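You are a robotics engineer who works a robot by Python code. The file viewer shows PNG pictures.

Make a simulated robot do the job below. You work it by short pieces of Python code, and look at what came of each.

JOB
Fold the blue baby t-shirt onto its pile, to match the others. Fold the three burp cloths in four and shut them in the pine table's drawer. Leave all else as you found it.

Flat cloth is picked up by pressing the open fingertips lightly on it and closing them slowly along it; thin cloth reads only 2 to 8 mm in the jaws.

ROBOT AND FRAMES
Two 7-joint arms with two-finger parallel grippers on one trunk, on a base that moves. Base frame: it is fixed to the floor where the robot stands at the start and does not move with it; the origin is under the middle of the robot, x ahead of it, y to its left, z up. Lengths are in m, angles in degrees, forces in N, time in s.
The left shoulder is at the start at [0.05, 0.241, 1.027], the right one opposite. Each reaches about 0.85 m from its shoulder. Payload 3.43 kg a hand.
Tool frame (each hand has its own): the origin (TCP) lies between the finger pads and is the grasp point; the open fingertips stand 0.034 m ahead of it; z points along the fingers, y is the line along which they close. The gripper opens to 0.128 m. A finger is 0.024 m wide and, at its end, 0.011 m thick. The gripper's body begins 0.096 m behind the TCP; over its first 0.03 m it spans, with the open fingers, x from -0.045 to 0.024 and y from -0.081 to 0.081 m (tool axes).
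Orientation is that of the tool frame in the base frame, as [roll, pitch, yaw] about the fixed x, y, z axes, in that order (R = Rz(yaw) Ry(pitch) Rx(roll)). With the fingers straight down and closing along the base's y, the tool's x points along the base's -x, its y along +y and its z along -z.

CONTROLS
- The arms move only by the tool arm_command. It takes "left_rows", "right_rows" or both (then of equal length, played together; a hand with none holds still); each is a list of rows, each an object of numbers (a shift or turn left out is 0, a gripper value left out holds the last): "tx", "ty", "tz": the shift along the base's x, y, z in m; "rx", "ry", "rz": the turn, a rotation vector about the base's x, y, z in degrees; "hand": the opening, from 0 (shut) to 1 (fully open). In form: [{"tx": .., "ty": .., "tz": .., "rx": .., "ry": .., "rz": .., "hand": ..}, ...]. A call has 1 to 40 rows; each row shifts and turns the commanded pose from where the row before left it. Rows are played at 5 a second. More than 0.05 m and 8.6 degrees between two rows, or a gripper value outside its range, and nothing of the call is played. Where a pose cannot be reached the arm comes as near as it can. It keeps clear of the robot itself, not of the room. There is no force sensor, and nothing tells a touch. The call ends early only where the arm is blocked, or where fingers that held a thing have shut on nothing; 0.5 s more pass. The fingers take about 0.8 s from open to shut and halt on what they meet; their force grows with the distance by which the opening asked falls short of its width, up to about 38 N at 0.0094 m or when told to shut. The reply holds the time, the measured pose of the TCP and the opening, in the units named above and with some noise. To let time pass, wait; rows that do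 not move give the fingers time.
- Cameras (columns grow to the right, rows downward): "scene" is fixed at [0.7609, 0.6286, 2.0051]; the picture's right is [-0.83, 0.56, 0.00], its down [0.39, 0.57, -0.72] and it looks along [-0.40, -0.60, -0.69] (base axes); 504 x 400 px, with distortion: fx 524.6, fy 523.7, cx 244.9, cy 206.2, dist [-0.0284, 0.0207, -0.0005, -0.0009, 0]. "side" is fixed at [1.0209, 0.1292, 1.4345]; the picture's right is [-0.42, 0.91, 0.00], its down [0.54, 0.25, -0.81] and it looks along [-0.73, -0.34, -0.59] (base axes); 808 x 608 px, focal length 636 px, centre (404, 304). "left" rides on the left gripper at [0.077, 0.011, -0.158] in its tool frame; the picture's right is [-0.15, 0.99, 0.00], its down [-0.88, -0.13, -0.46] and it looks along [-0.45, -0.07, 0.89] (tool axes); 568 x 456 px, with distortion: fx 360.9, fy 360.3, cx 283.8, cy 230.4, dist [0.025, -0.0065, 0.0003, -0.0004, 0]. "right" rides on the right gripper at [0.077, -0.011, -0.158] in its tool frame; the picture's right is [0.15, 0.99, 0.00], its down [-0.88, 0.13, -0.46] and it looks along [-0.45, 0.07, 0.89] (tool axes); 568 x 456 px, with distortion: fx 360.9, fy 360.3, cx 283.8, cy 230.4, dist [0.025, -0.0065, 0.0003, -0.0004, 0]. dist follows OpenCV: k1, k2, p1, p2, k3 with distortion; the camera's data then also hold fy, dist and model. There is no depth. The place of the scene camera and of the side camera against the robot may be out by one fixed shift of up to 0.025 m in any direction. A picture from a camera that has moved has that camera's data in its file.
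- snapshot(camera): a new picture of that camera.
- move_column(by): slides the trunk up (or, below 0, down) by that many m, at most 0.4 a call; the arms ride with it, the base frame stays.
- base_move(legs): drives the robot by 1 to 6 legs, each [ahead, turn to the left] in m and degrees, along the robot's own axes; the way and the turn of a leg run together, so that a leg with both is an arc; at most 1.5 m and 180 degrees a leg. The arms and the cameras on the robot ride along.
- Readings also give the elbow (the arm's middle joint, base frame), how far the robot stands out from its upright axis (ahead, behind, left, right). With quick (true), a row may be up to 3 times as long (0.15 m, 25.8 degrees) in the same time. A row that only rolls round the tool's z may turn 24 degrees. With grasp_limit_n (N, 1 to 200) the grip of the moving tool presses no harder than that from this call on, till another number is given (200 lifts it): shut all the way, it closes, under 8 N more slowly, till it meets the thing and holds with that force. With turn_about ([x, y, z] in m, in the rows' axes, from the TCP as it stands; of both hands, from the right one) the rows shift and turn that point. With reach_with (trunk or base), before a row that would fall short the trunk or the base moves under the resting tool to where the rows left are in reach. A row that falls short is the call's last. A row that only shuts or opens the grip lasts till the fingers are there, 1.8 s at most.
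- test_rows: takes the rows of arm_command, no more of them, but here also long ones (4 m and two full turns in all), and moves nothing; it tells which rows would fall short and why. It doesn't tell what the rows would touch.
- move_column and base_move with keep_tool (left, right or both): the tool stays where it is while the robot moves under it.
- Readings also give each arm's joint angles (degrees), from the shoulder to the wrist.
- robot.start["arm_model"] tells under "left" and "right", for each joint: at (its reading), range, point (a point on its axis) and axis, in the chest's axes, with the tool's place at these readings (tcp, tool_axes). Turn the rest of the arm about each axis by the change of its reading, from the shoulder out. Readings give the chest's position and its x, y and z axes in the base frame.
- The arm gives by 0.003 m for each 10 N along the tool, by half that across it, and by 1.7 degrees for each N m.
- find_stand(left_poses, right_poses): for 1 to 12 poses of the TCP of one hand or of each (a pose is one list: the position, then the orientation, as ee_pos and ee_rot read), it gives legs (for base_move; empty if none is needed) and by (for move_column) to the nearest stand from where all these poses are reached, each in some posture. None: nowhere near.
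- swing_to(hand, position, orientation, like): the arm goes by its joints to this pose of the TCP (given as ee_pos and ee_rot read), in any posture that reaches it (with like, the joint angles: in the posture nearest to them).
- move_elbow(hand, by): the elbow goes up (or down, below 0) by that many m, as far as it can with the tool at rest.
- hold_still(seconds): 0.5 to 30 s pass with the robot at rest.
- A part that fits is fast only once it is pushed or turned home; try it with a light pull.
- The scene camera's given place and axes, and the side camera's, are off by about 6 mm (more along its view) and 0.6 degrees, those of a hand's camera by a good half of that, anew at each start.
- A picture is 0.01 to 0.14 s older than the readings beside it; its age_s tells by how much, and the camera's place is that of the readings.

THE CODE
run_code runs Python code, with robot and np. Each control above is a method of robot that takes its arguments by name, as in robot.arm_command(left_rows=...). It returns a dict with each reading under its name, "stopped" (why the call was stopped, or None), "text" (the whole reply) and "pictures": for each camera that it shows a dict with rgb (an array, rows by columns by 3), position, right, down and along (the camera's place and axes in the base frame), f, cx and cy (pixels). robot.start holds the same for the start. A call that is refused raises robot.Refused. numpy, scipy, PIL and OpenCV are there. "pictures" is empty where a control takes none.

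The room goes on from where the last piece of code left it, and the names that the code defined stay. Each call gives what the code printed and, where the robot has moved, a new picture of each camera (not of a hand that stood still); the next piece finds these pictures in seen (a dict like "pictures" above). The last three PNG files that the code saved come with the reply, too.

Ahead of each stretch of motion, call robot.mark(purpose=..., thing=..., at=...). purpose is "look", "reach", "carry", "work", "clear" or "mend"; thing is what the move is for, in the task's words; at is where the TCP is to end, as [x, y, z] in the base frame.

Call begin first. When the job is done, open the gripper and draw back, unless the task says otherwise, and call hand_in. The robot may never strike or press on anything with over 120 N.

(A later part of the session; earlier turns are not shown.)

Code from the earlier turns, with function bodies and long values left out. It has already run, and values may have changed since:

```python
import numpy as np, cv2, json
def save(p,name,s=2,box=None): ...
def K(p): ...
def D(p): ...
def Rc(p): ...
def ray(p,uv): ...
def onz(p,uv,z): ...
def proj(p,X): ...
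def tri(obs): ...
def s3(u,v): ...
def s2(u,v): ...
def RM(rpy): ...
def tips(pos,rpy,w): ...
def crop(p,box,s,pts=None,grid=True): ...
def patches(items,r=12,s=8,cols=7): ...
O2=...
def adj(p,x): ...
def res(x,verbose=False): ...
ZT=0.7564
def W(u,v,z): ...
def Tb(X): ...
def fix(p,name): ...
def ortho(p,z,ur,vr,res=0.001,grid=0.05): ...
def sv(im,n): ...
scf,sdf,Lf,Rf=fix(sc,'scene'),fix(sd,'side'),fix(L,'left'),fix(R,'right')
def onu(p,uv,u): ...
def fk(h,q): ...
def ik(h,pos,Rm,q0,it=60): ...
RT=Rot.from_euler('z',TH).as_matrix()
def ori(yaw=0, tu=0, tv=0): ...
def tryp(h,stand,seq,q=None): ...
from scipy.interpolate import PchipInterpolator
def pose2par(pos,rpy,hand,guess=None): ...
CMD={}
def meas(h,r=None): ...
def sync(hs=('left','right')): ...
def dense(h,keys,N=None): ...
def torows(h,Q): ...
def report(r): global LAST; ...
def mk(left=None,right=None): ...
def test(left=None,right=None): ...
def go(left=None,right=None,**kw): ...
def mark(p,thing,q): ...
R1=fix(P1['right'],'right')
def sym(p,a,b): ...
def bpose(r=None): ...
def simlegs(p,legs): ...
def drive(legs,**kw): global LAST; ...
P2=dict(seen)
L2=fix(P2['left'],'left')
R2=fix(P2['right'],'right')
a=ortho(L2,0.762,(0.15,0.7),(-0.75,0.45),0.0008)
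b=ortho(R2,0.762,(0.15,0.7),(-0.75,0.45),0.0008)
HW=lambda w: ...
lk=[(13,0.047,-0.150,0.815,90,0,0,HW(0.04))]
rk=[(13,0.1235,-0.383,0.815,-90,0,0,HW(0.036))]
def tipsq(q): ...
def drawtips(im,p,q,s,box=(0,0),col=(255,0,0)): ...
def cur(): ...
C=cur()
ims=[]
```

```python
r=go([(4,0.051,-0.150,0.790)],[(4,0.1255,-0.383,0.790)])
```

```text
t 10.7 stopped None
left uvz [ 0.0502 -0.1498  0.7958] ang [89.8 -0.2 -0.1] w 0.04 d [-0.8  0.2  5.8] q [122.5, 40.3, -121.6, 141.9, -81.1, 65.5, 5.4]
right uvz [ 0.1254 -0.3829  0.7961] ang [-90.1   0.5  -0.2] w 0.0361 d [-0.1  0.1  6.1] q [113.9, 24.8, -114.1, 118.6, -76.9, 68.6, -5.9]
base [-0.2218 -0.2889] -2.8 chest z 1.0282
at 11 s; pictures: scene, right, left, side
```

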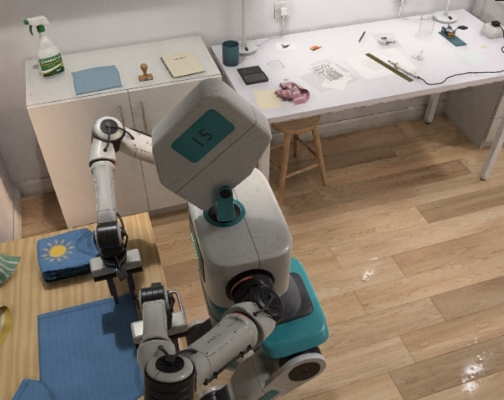

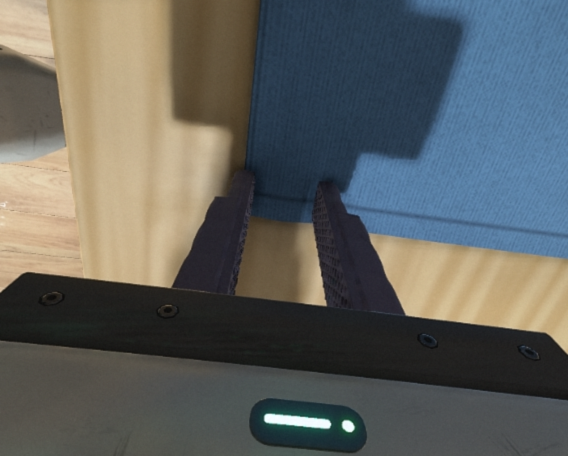

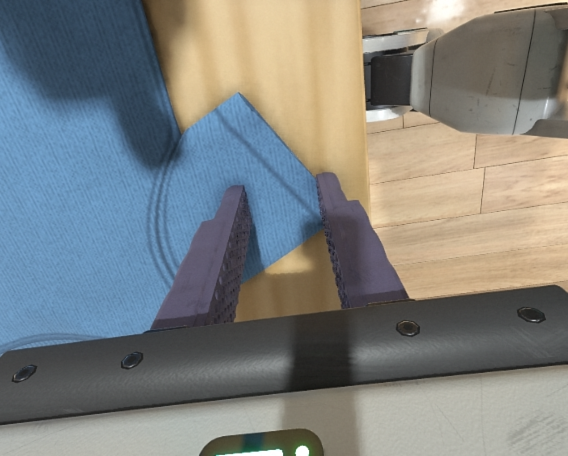

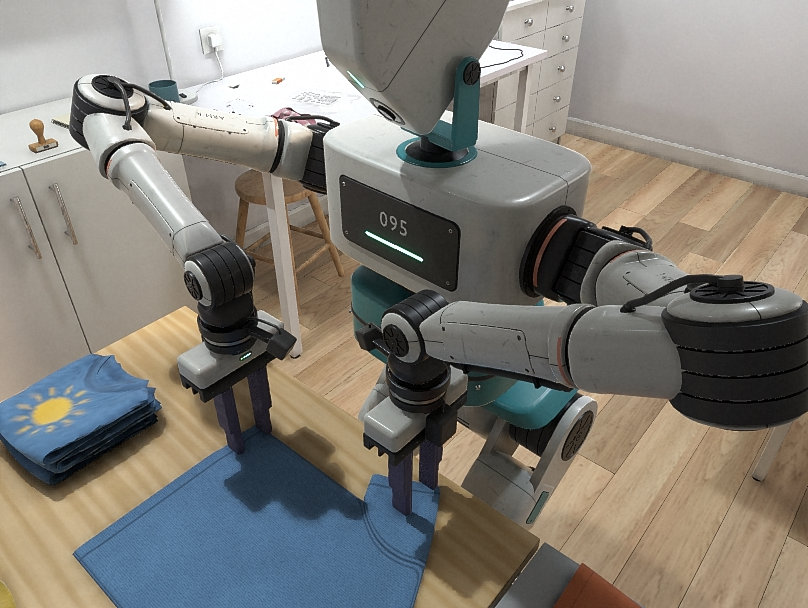

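```python
mark('work','blue baby t-shirt',(0.066,-0.15,0.796))
r=go([(1,0.051,-0.150,0.793,None,None,None,HW(0.04)),(9,0.066,-0.150,0.793,None,None,None,0)],[(1,0.1255,-0.383,0.793,None,None,None,HW(0.036)),(9,0.139,-0.383,0.793,None,None,None,0)])
def zoom(hs=('left','right'),box=(160,90,420,310),s=3,n='a.png'):
    sv(np.hstack([crop(robot.snapshot(camera=h)['pictures'][h],box,s,grid=False) for h in hs]),n)
zoom()
```

```text
t 14.0 stopped None
left uvz [ 0.0654 -0.1499  0.7959] ang [90.  -0.1 -0.1] w 0.0033 d [-0.6  0.1  2.9] q [122.1, 40.6, -121.3, 139.2, -80.2, 66.3, 2.6]
right uvz [ 0.1384 -0.3825  0.7965] ang [-90.    0.1   0.1] w 0.0033 d [-0.6  0.5  3.5] q [114.0, 24.5, -114.6, 115.8, -75.4, 68.6, -9.0]
base [-0.2218 -0.2888] -2.8 chest z 1.0266
at 14 s; pictures: scene, right, left, side, a.png
```

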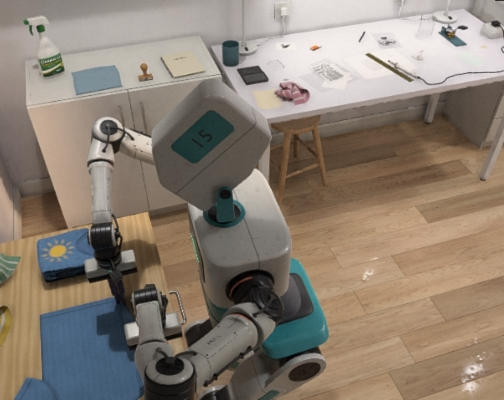

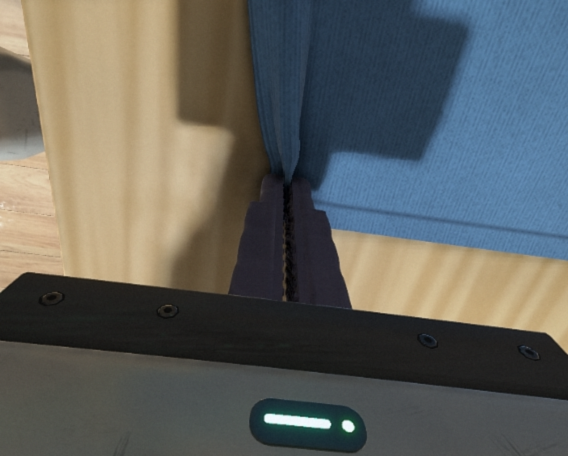

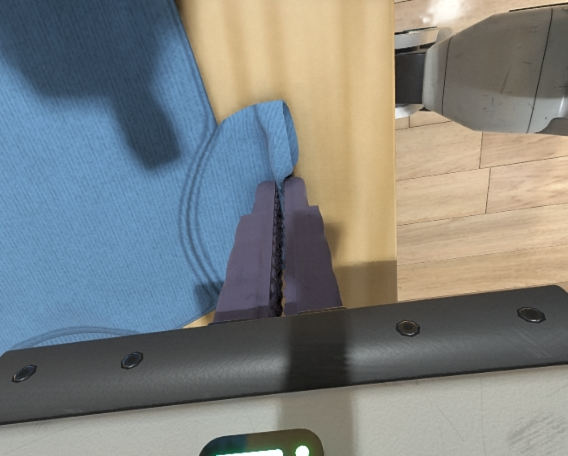

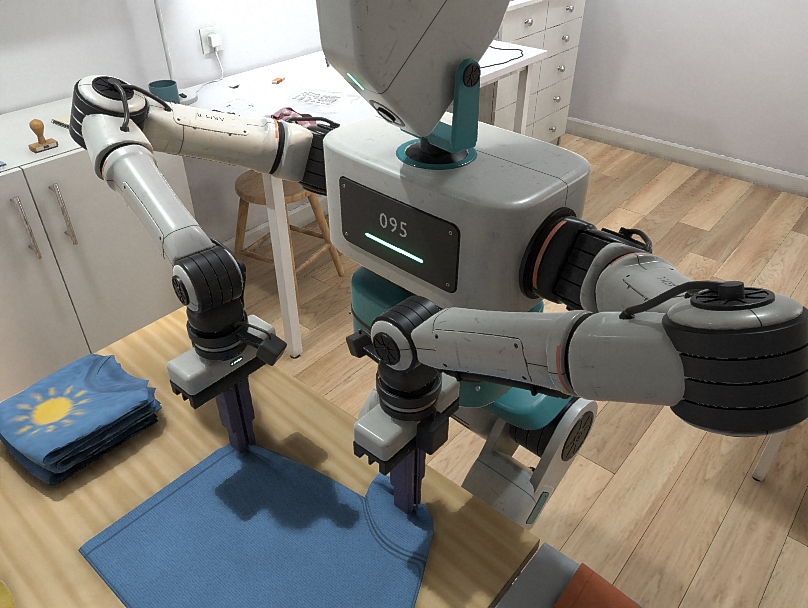

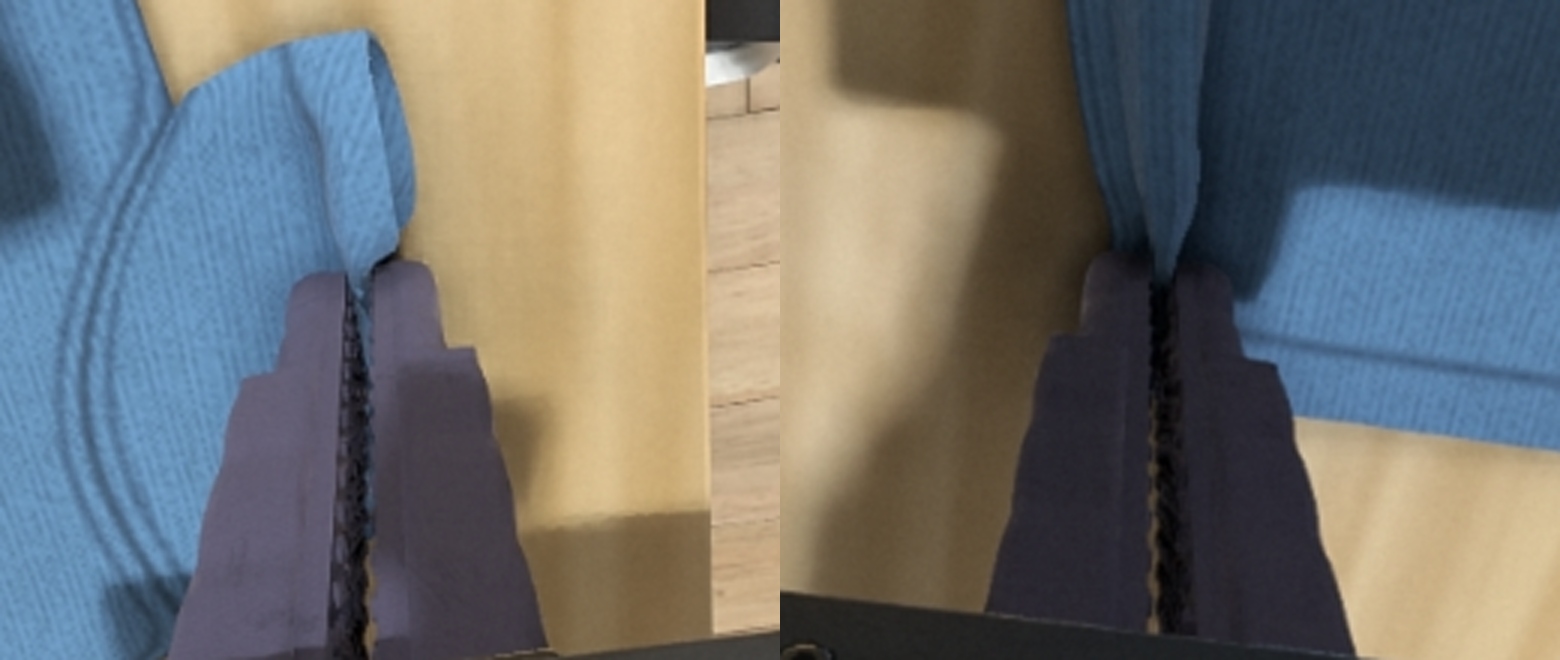

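```python
C=cur()
print('hemF now',Tb(onz(C['side'],(78.5,550),0.7614)))
def tip2tcp(u,v,z,yaw,tu,tv,hand=None):
    d=RT.T@ori(yaw,tu,tv)[:,2];p=np.array([u,v,z])-0.034*d
    return np.array([p[0],p[1],p[2],yaw,tu,tv,0 if hand is None else hand])
def tipof(q): 
    d=RT.T@ori(*q[3:6])[:,2];return q[:3]+0.034*d
def smooth(N): 
    t=np.arange(1,N+1)/N;return 0.5*t+0.5*(3*t*t-2*t**3)
def arc(h,end,height,N,ang_end,z0=None,hand=0):
    a=tipof(CMD[h]);a0=CMD[h][3:6];out=[]
    if z0 is not None: a[2]=z0
    end=np.array(end,float)
    for s in smooth(N):
        f=(1-np.cos(np.pi*s))/2
        p=a+(end-a)*f;p[2]+=height*np.sin(np.pi*s)
        an=a0+(np.array(ang_end)-a0)*s
        out.append(tip2tcp(*p,*an,hand))
    return np.array(out)
lq=arc('left',(0.238,-0.150,0.777),0.068,14,(90,-35,0),0.762)
rq=arc('right',(0.171,-0.383,0.776),0.014,14,(-90,-45,0),0.762)
t=test(lq,rq)
```

```text
hemF now [ 0.3641 -0.3973  0.7614]
every row is in reach
at 14 s; pictures: scene, side
```

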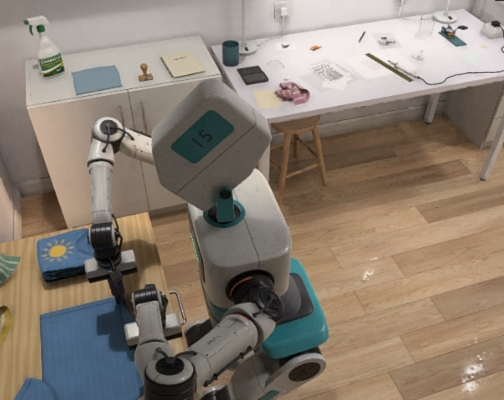

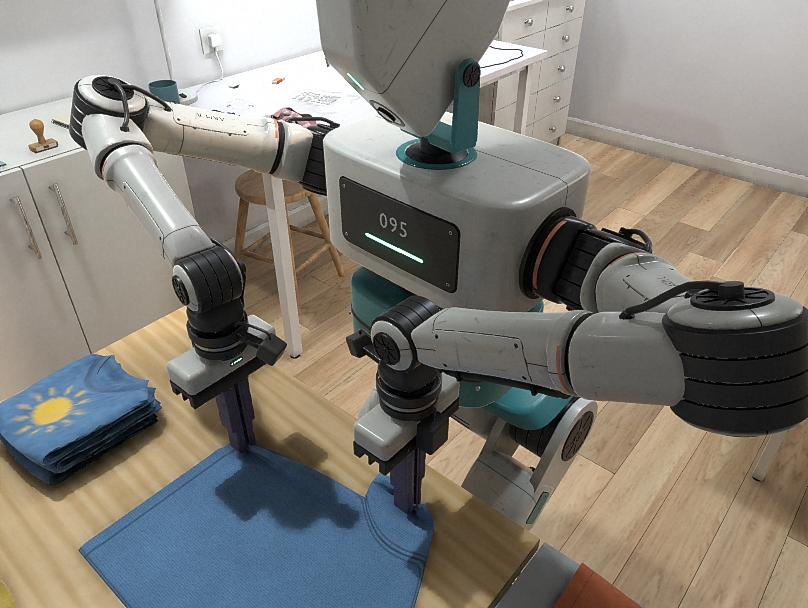

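```python
mark('work','blue baby t-shirt',lq[-1])
r=go(lq,rq)
```

```text
t 17.4 stopped None
left uvz [ 0.258  -0.1495  0.8042] ang [ 89.7 -34.9   0.2] w 0.0033 d [ 0.5  0.5 -0.7] q [98.2, 15.7, -116.5, 52.0, -48.7, 105.4, -55.3]
right uvz [ 0.1952 -0.3832  0.801 ] ang [-90.  -44.7   0.1] w 0.0033 d [ 0.1 -0.2  1. ] q [92.6, 5.0, -110.5, 49.8, -45.8, 110.9, -48.2]
base [-0.2218 -0.2888] -2.8 chest z 1.0268
at 17 s; pictures: scene, right, left, side
```

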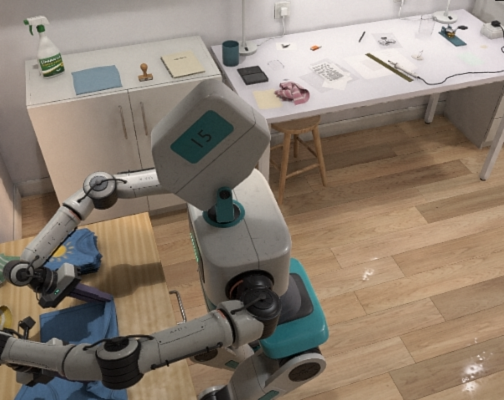

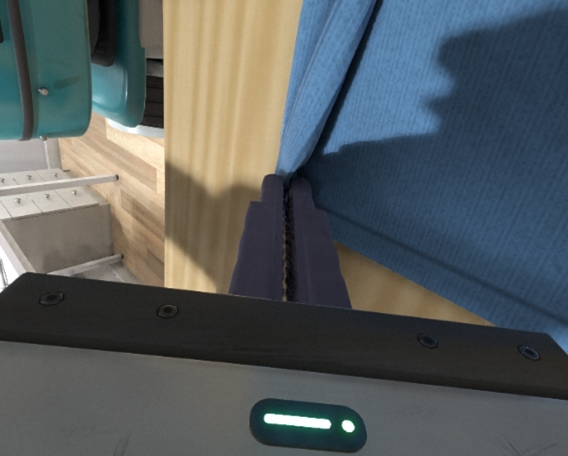

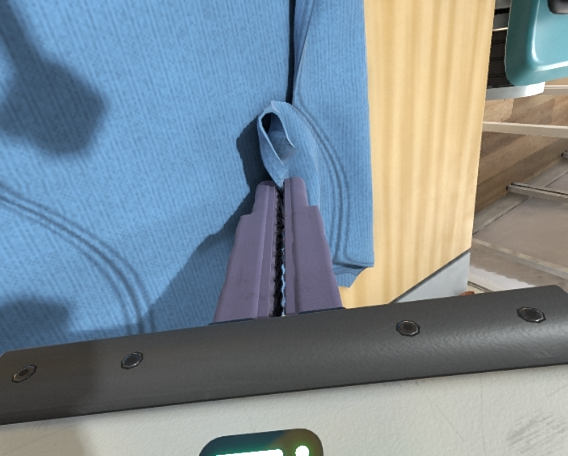

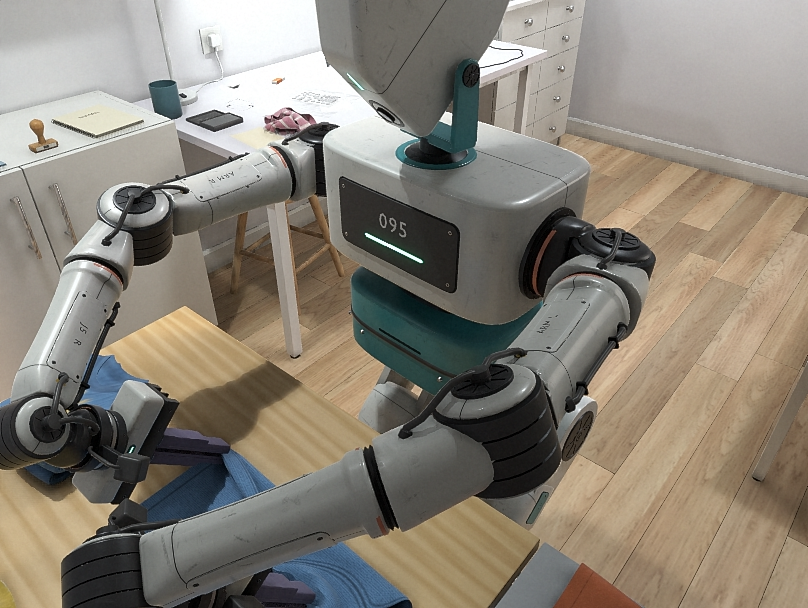

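```python
def views(z=0.768,ur=(0.0,0.5),vr=(-0.5,0.05),res=0.0007,n='a.png',cams=('left','right','side','scene'),C=None):
    C=C or cur();ims=[ortho(C[c],z,ur,vr,res) for c in cams]
    if len(ims)==4: sv(np.vstack([np.hstack(ims[:2]),np.hstack(ims[2:])]),n)
    else: sv(np.hstack(ims),n)
views()
sv(np.hstack([crop(seen[h],(180,0,440,320),3,grid=False) for h in('left','right')]),'b.png')
```

```text
at 17 s; pictures: a.png, b.png
```

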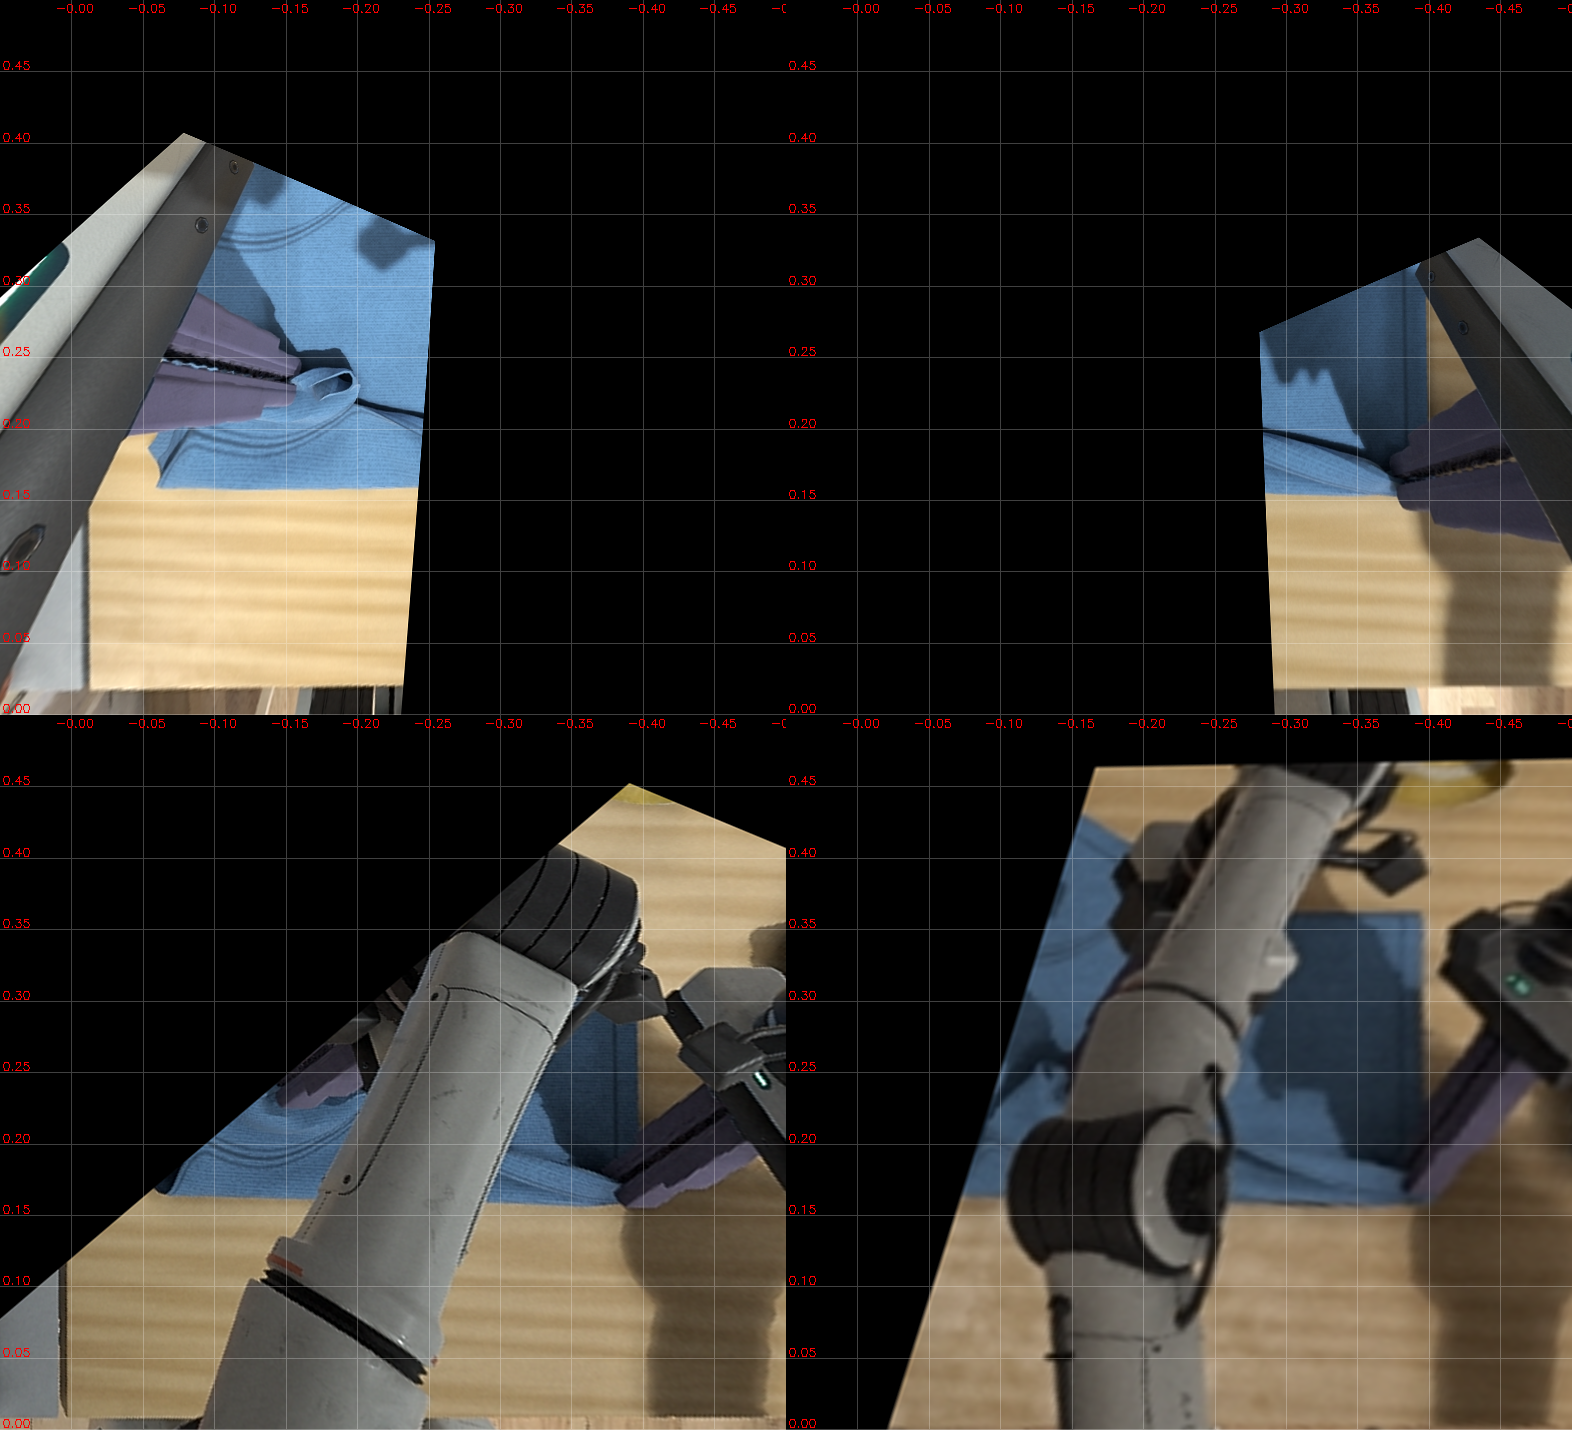

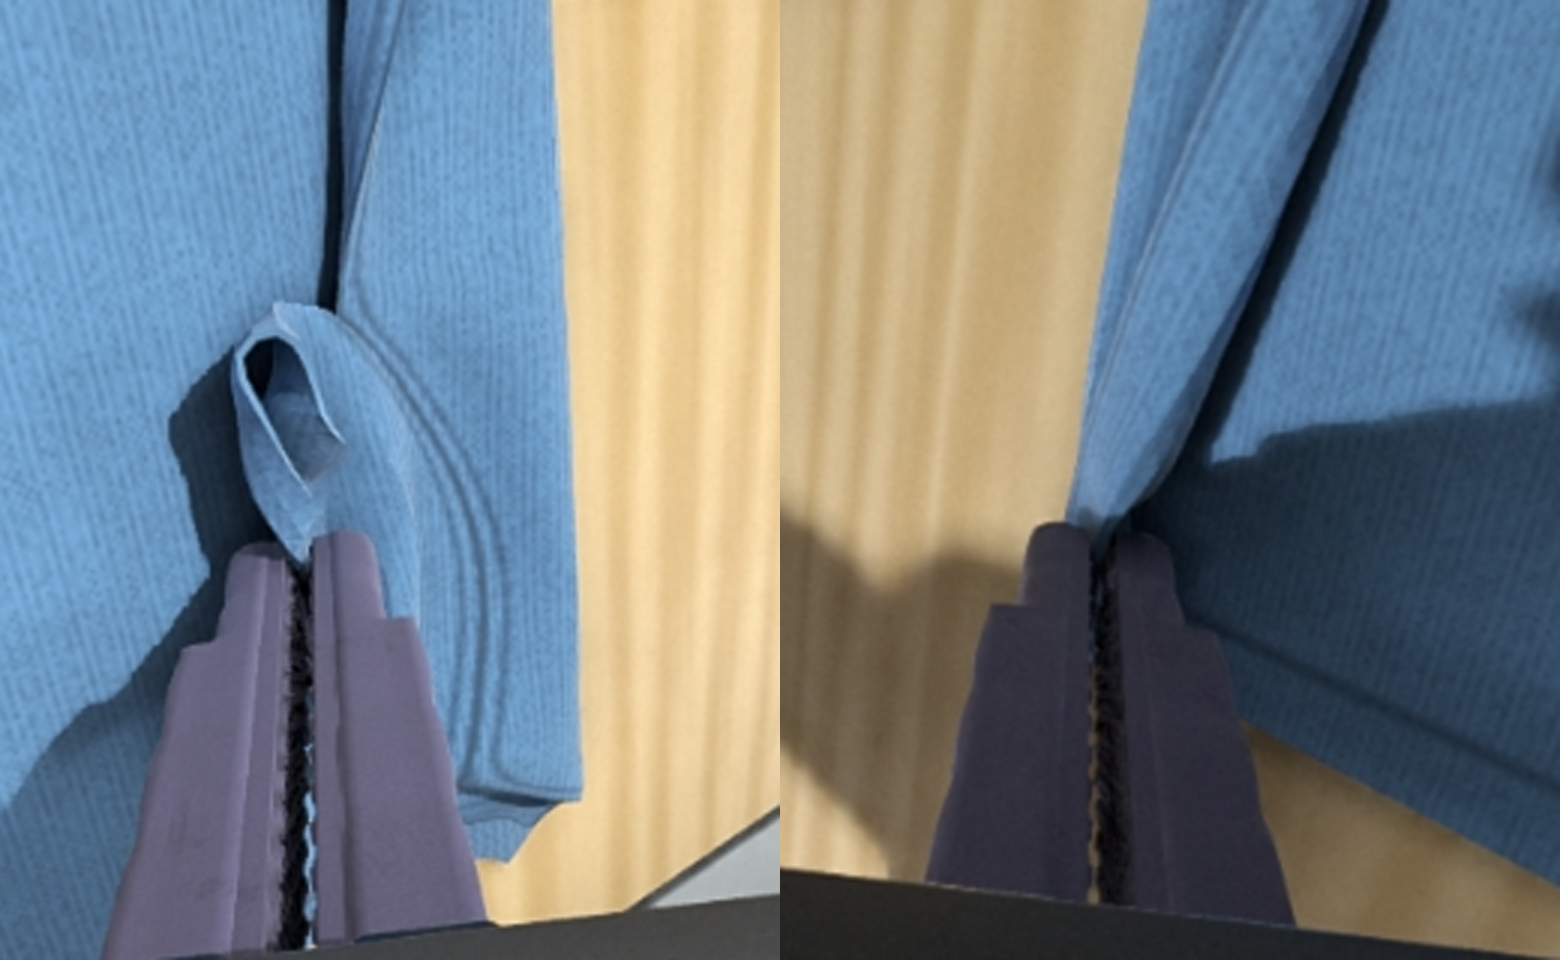

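```python
def openup(h,w,N,back=0.0):
    q=CMD[h].copy();Rm=RT.T@ori(*q[3:6]);n=Rm[:,1]*np.sign(Rm[2,1]);d=Rm[:,2]
    w0=max(q[6]*0.128,0.003);out=[]
    for k in range(1,N+1):
        s=k/N;p=q.copy();p[:3]+=n*(w-w0)/2*min(1,s*1.2)-d*back*s;p[6]=HW(w0+(w-w0)*s);out.append(p)
    return np.array(out)
mark('clear','blue baby t-shirt',CMD['left'])
r=go(openup('left',0.04,4),openup('right',0.04,4))
zoom(box=(160,0,440,320))
```

```text
t 18.6 stopped None
left uvz [ 0.2428 -0.1499  0.8152] ang [ 90.1 -35.    0.2] w 0.0403 d [ 0.5  0.1 -0.3] q [100.4, 18.5, -116.0, 58.7, -48.0, 104.3, -51.6]
right uvz [ 0.1827 -0.383   0.8138] ang [-90.  -44.8   0.1] w 0.0403 d [0.7 0.  0.7] q [94.4, 7.7, -109.5, 55.9, -44.6, 109.9, -44.9]
base [-0.2218 -0.2889] -2.8 chest z 1.0268
at 19 s; pictures: scene, right, left, side, a.png
```

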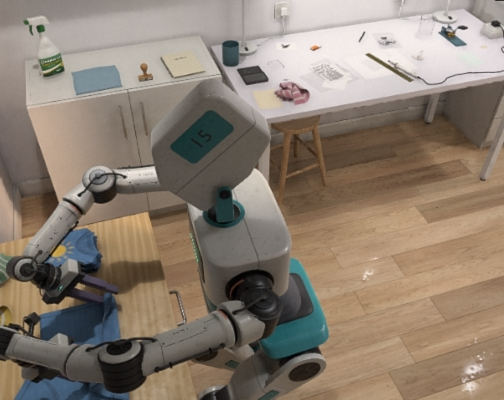

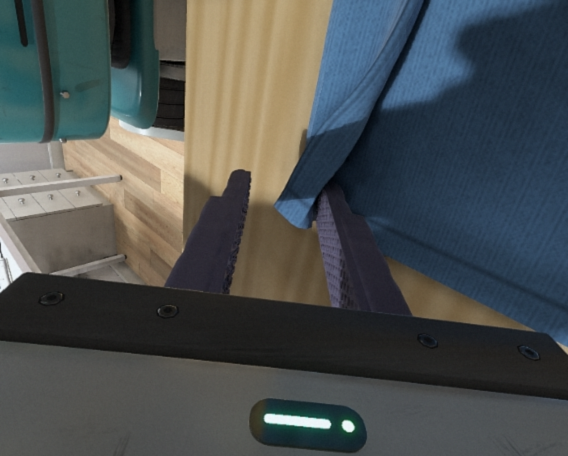

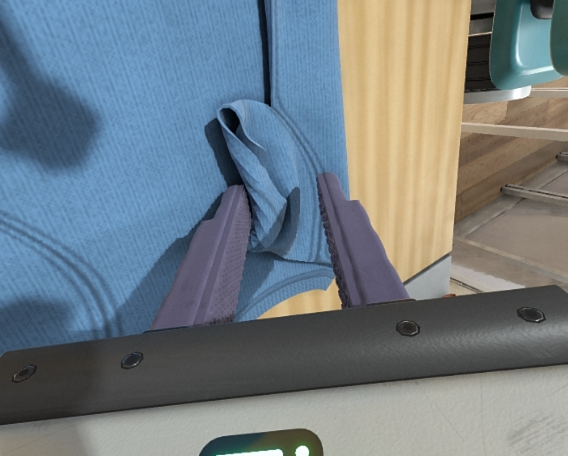

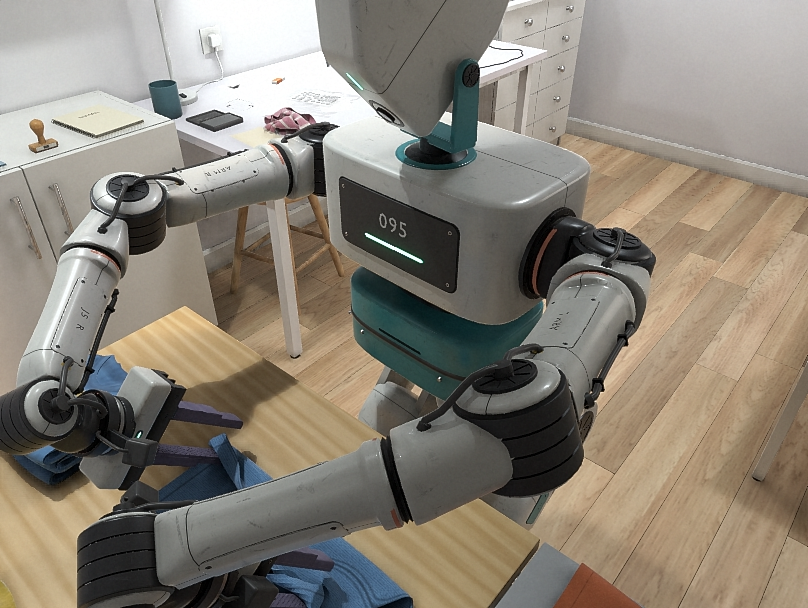

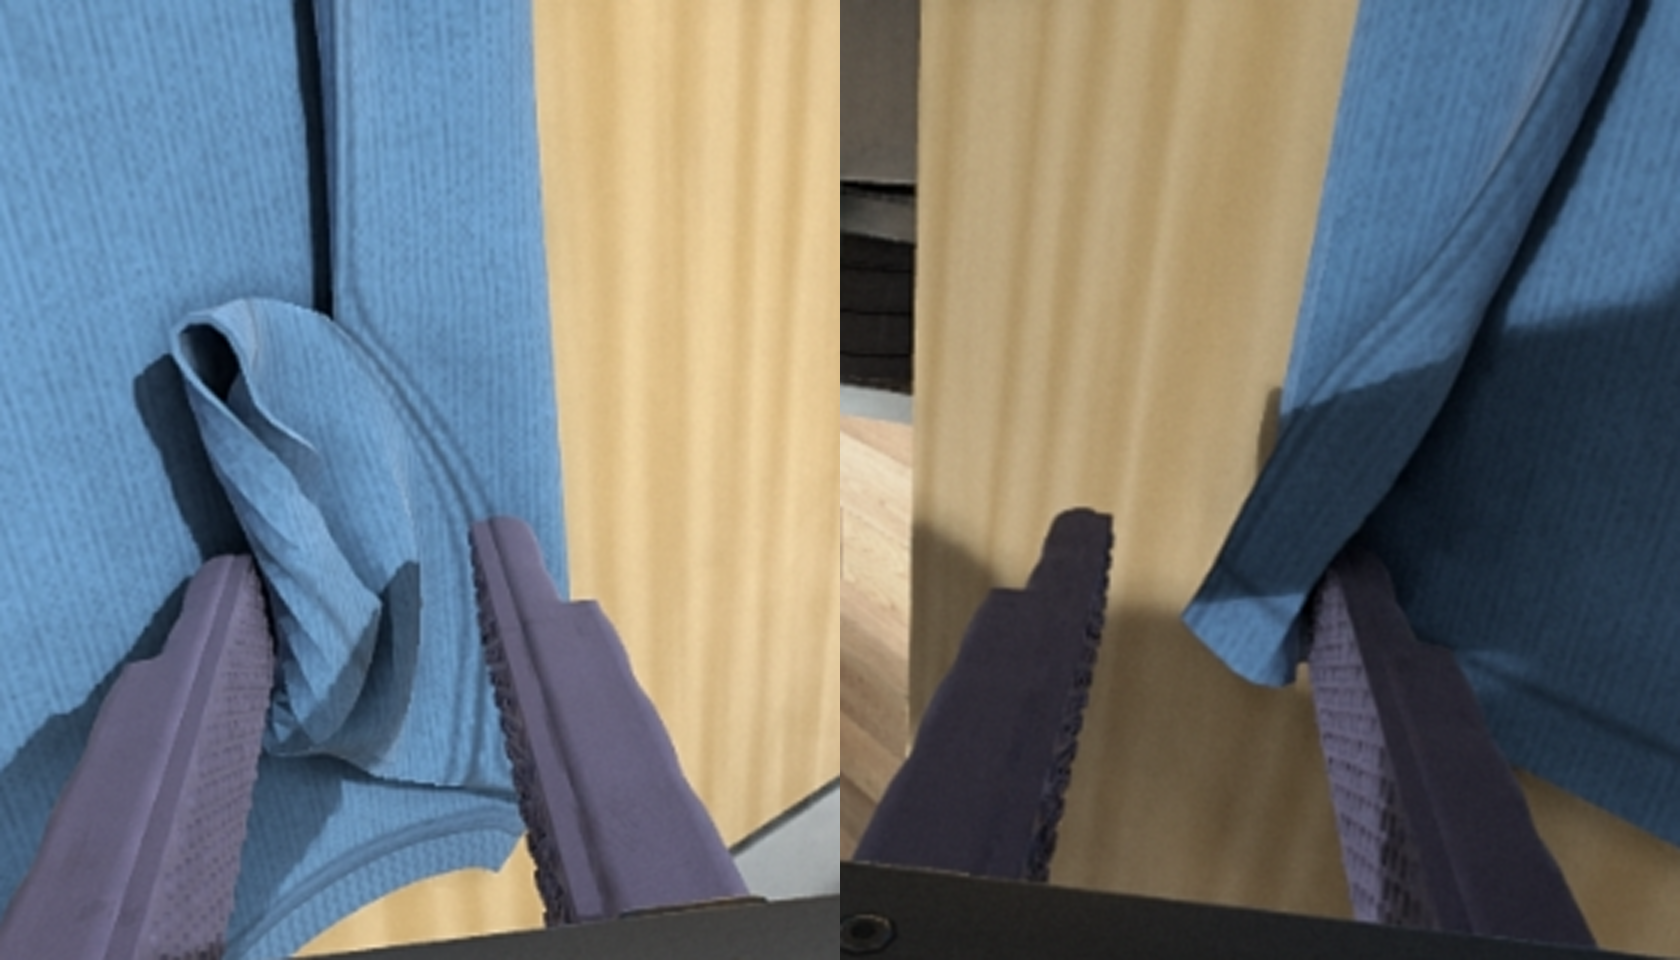

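```python
def fing(h,q=None,sgn=None):
    # inner tip edge of the finger on the -u side (sgn=-1) or +u side (sgn=+1)
    q=CMD[h] if q is None else q;Rm=RT.T@ori(*q[3:6]);n=Rm[:,1]*np.sign(Rm[0,1])*sgn
    return q[:3]+0.034*Rm[:,2]+n*q[6]*0.064
def fing2tcp(u,v,z,yaw,tu,tv,hand,sgn):
    Rm=RT.T@ori(yaw,tu,tv);n=Rm[:,1]*np.sign(Rm[0,1])*sgn
    return np.r_[np.array([u,v,z])-0.034*Rm[:,2]-n*hand*0.064,yaw,tu,tv,hand]
def keyd(start,keys,conv):
    ts=[0]+[k[0] for k in keys];vals=[start]+[k[1:] for k in keys]
    f=PchipInterpolator(ts,np.array(vals,float),axis=0)
    return np.array([conv(*f(t)) for t in range(1,ts[-1]+1)])
w4=HW(0.04)
sl=np.r_[fing('left',sgn=-1),CMD['left'][3:]];sr=np.r_[fing('right',sgn=-1),CMD['right'][3:]];print(sl,sr)
cv=lambda *a:fing2tcp(*a,-1)
lq=keyd(sl,[(5,0.207,-0.15,0.782,90,-12,0,w4),(7,0.235,-0.15,0.777,90,-2,0,w4),(11,0.295,-0.15,0.776,90,0,0,w4),(14,0.36,-0.15,0.79,90,0,0,w4),(16,0.395,-0.15,0.79,90,0,0,w4)],cv)
rq=keyd(sr,[(6,0.150,-0.383,0.782,-90,-12,0,w4),(8,0.175,-0.383,0.776,-90,-2,0,w4),(11,0.22,-0.383,0.774,-90,0,0,w4),(14,0.29,-0.383,0.79,-90,0,0,w4),(16,0.322,-0.383,0.79,-90,0,0,HW(0.036))],cv)
t=test(lq,rq)
if 'every row' in t['text']:
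    mark('work','blue baby t-shirt',lq[-1]);r=go(lq,rq)
```

```text
[  0.2065  -0.15     0.7991  90.     -35.       0.       0.3125] [  0.1438  -0.383    0.8032 -90.     -45.       0.       0.3125]
every row is in reach
t 22.8 stopped None
left uvz [ 0.4156 -0.1501  0.824 ] ang [89.8 -0.   0. ] w 0.0403 d [ 0.6 -0.1 -0. ] q [100.8, 10.6, -114.0, 39.1, -66.2, 85.0, -62.3]
right uvz [ 0.3399 -0.3832  0.8246] ang [-89.9   0.1   0.1] w 0.0363 d [-0.1 -0.2  0.6] q [104.3, 9.2, -110.9, 60.3, -68.4, 81.4, -45.9]
base [-0.2218 -0.2888] -2.8 chest z 1.0283
at 23 s; pictures: scene, right, left, side
```

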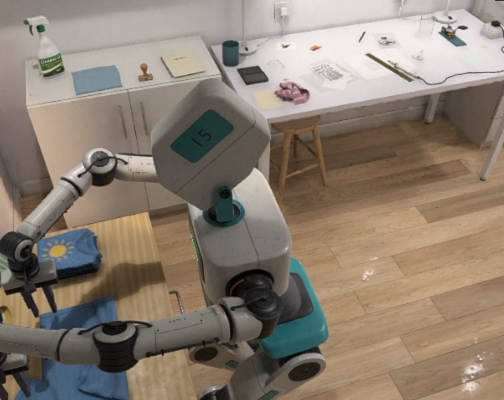

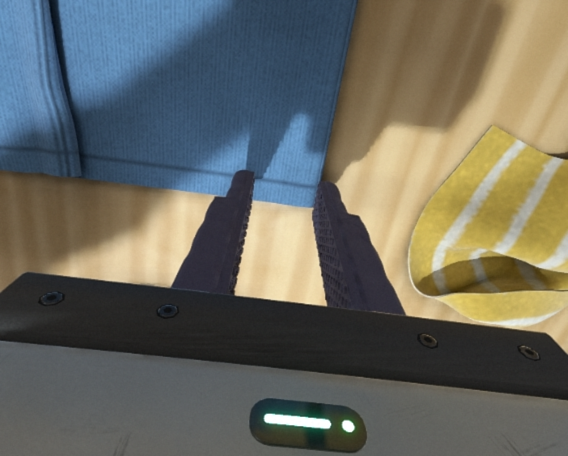

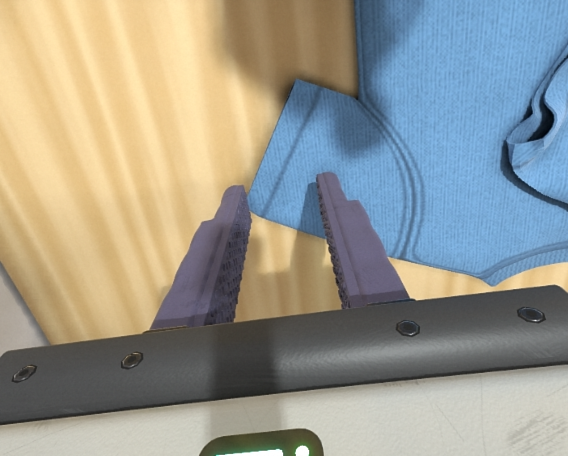

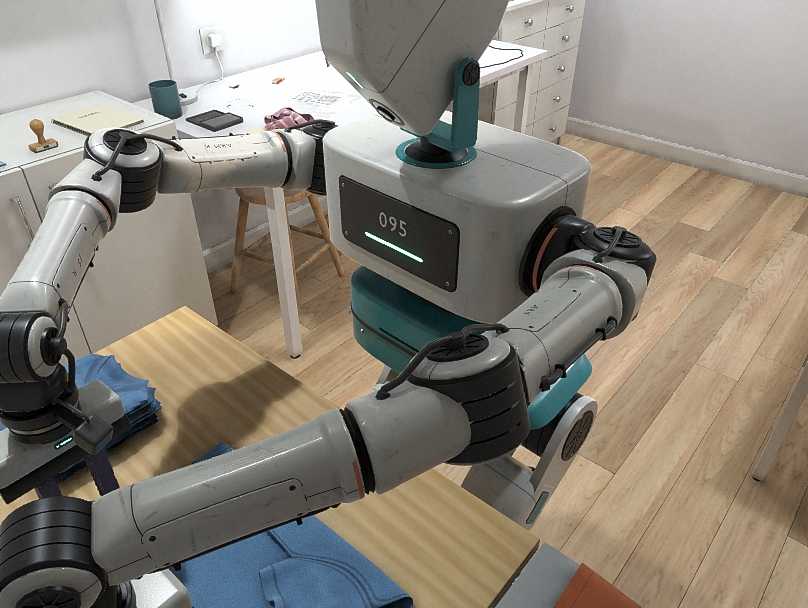

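```python
views(z=0.764)
sv(np.hstack([crop(seen['left'],(400,0,568,300),4,grid=False),cv2.resize(crop(seen['side'],(170,490,430,608),4,grid=False),None,fx=1,fy=1)[:0].reshape(1200,0,3)]),'b.png')
sv(crop(seen['side'],(170,490,430,608),5,grid=False),'c.png')
```

```text
at 23 s; pictures: a.png, b.png, c.png
```

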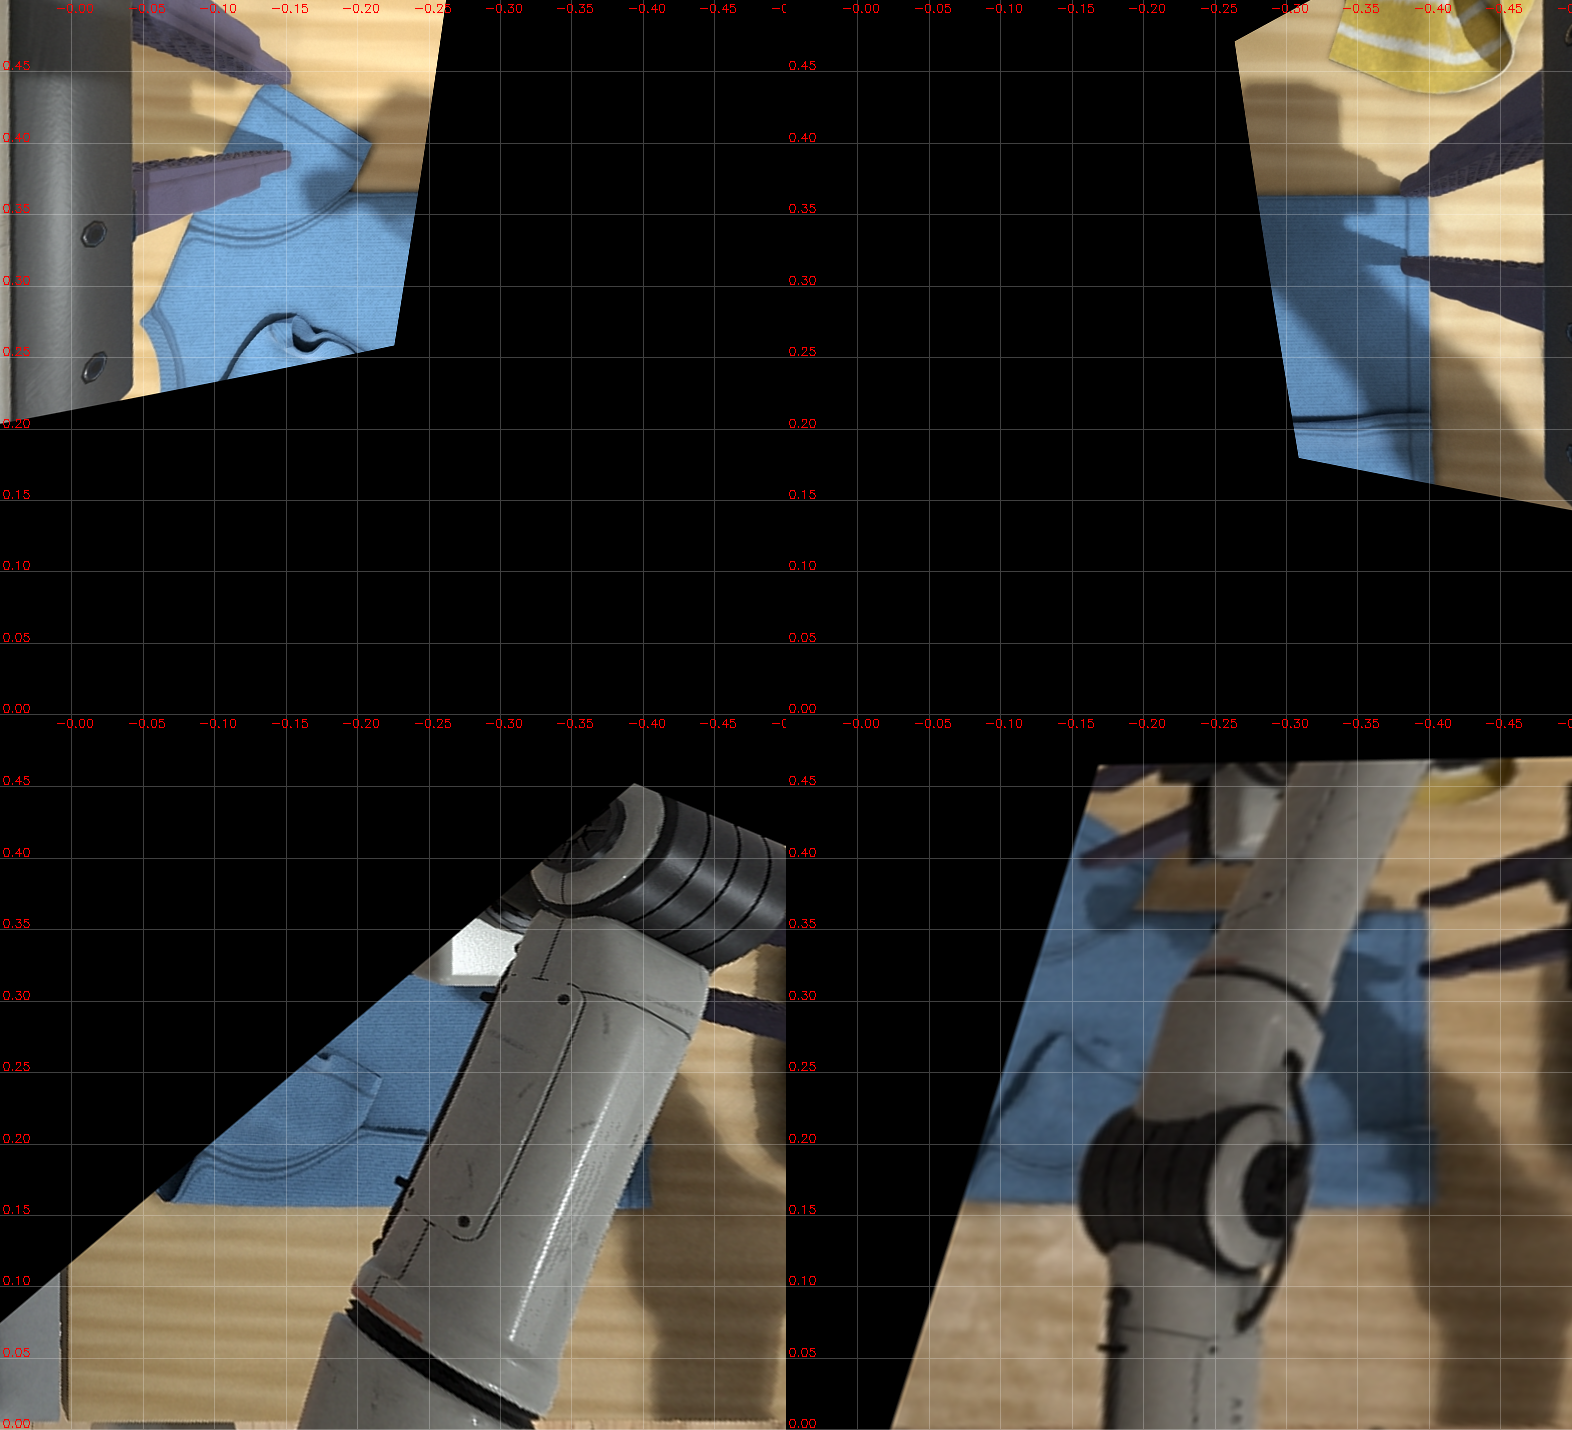

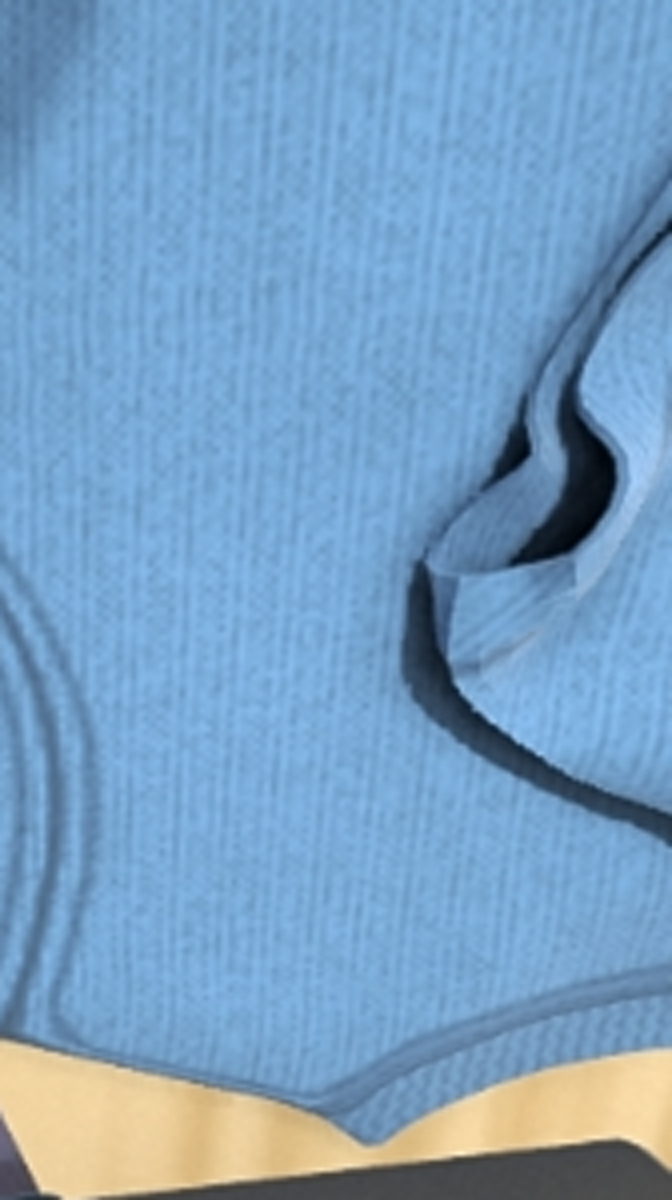

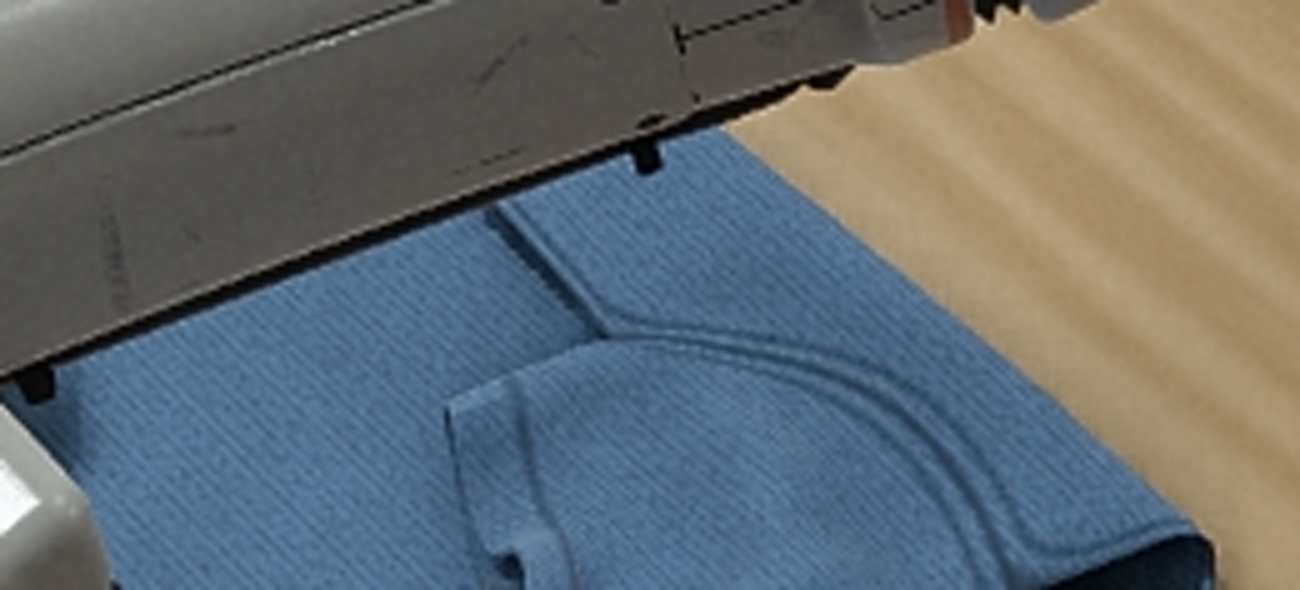

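```python
mark('reach','blue baby t-shirt',(0.412,-0.15,0.796))
N_=None
r=go([(4,0.412,-0.150,0.793),(5,0.412,-0.150,0.793,N_,N_,N_,w4),(13,0.394,-0.150,0.793,N_,N_,N_,0)],
     [(4,0.3395,-0.383,0.793),(5,0.3395,-0.383,0.793,N_,N_,N_,HW(0.036)),(13,0.3235,-0.383,0.793,N_,N_,N_,0)])
```

```text
t 26.7 stopped None
left uvz [ 0.3949 -0.1498  0.7957] ang [89.9  0.4 -0.1] w 0.0035 d [0.9 0.2 2.7] q [101.7, 15.6, -117.1, 51.9, -66.1, 78.6, -56.1]
right uvz [ 0.3244 -0.3826  0.7966] ang [-90.1   0.4   0.1] w 0.0035 d [0.9 0.4 3.6] q [103.9, 11.0, -113.7, 66.8, -68.9, 76.5, -42.1]
base [-0.2218 -0.2888] -2.8 chest z 1.0277
at 27 s; pictures: scene, right, left, side
```

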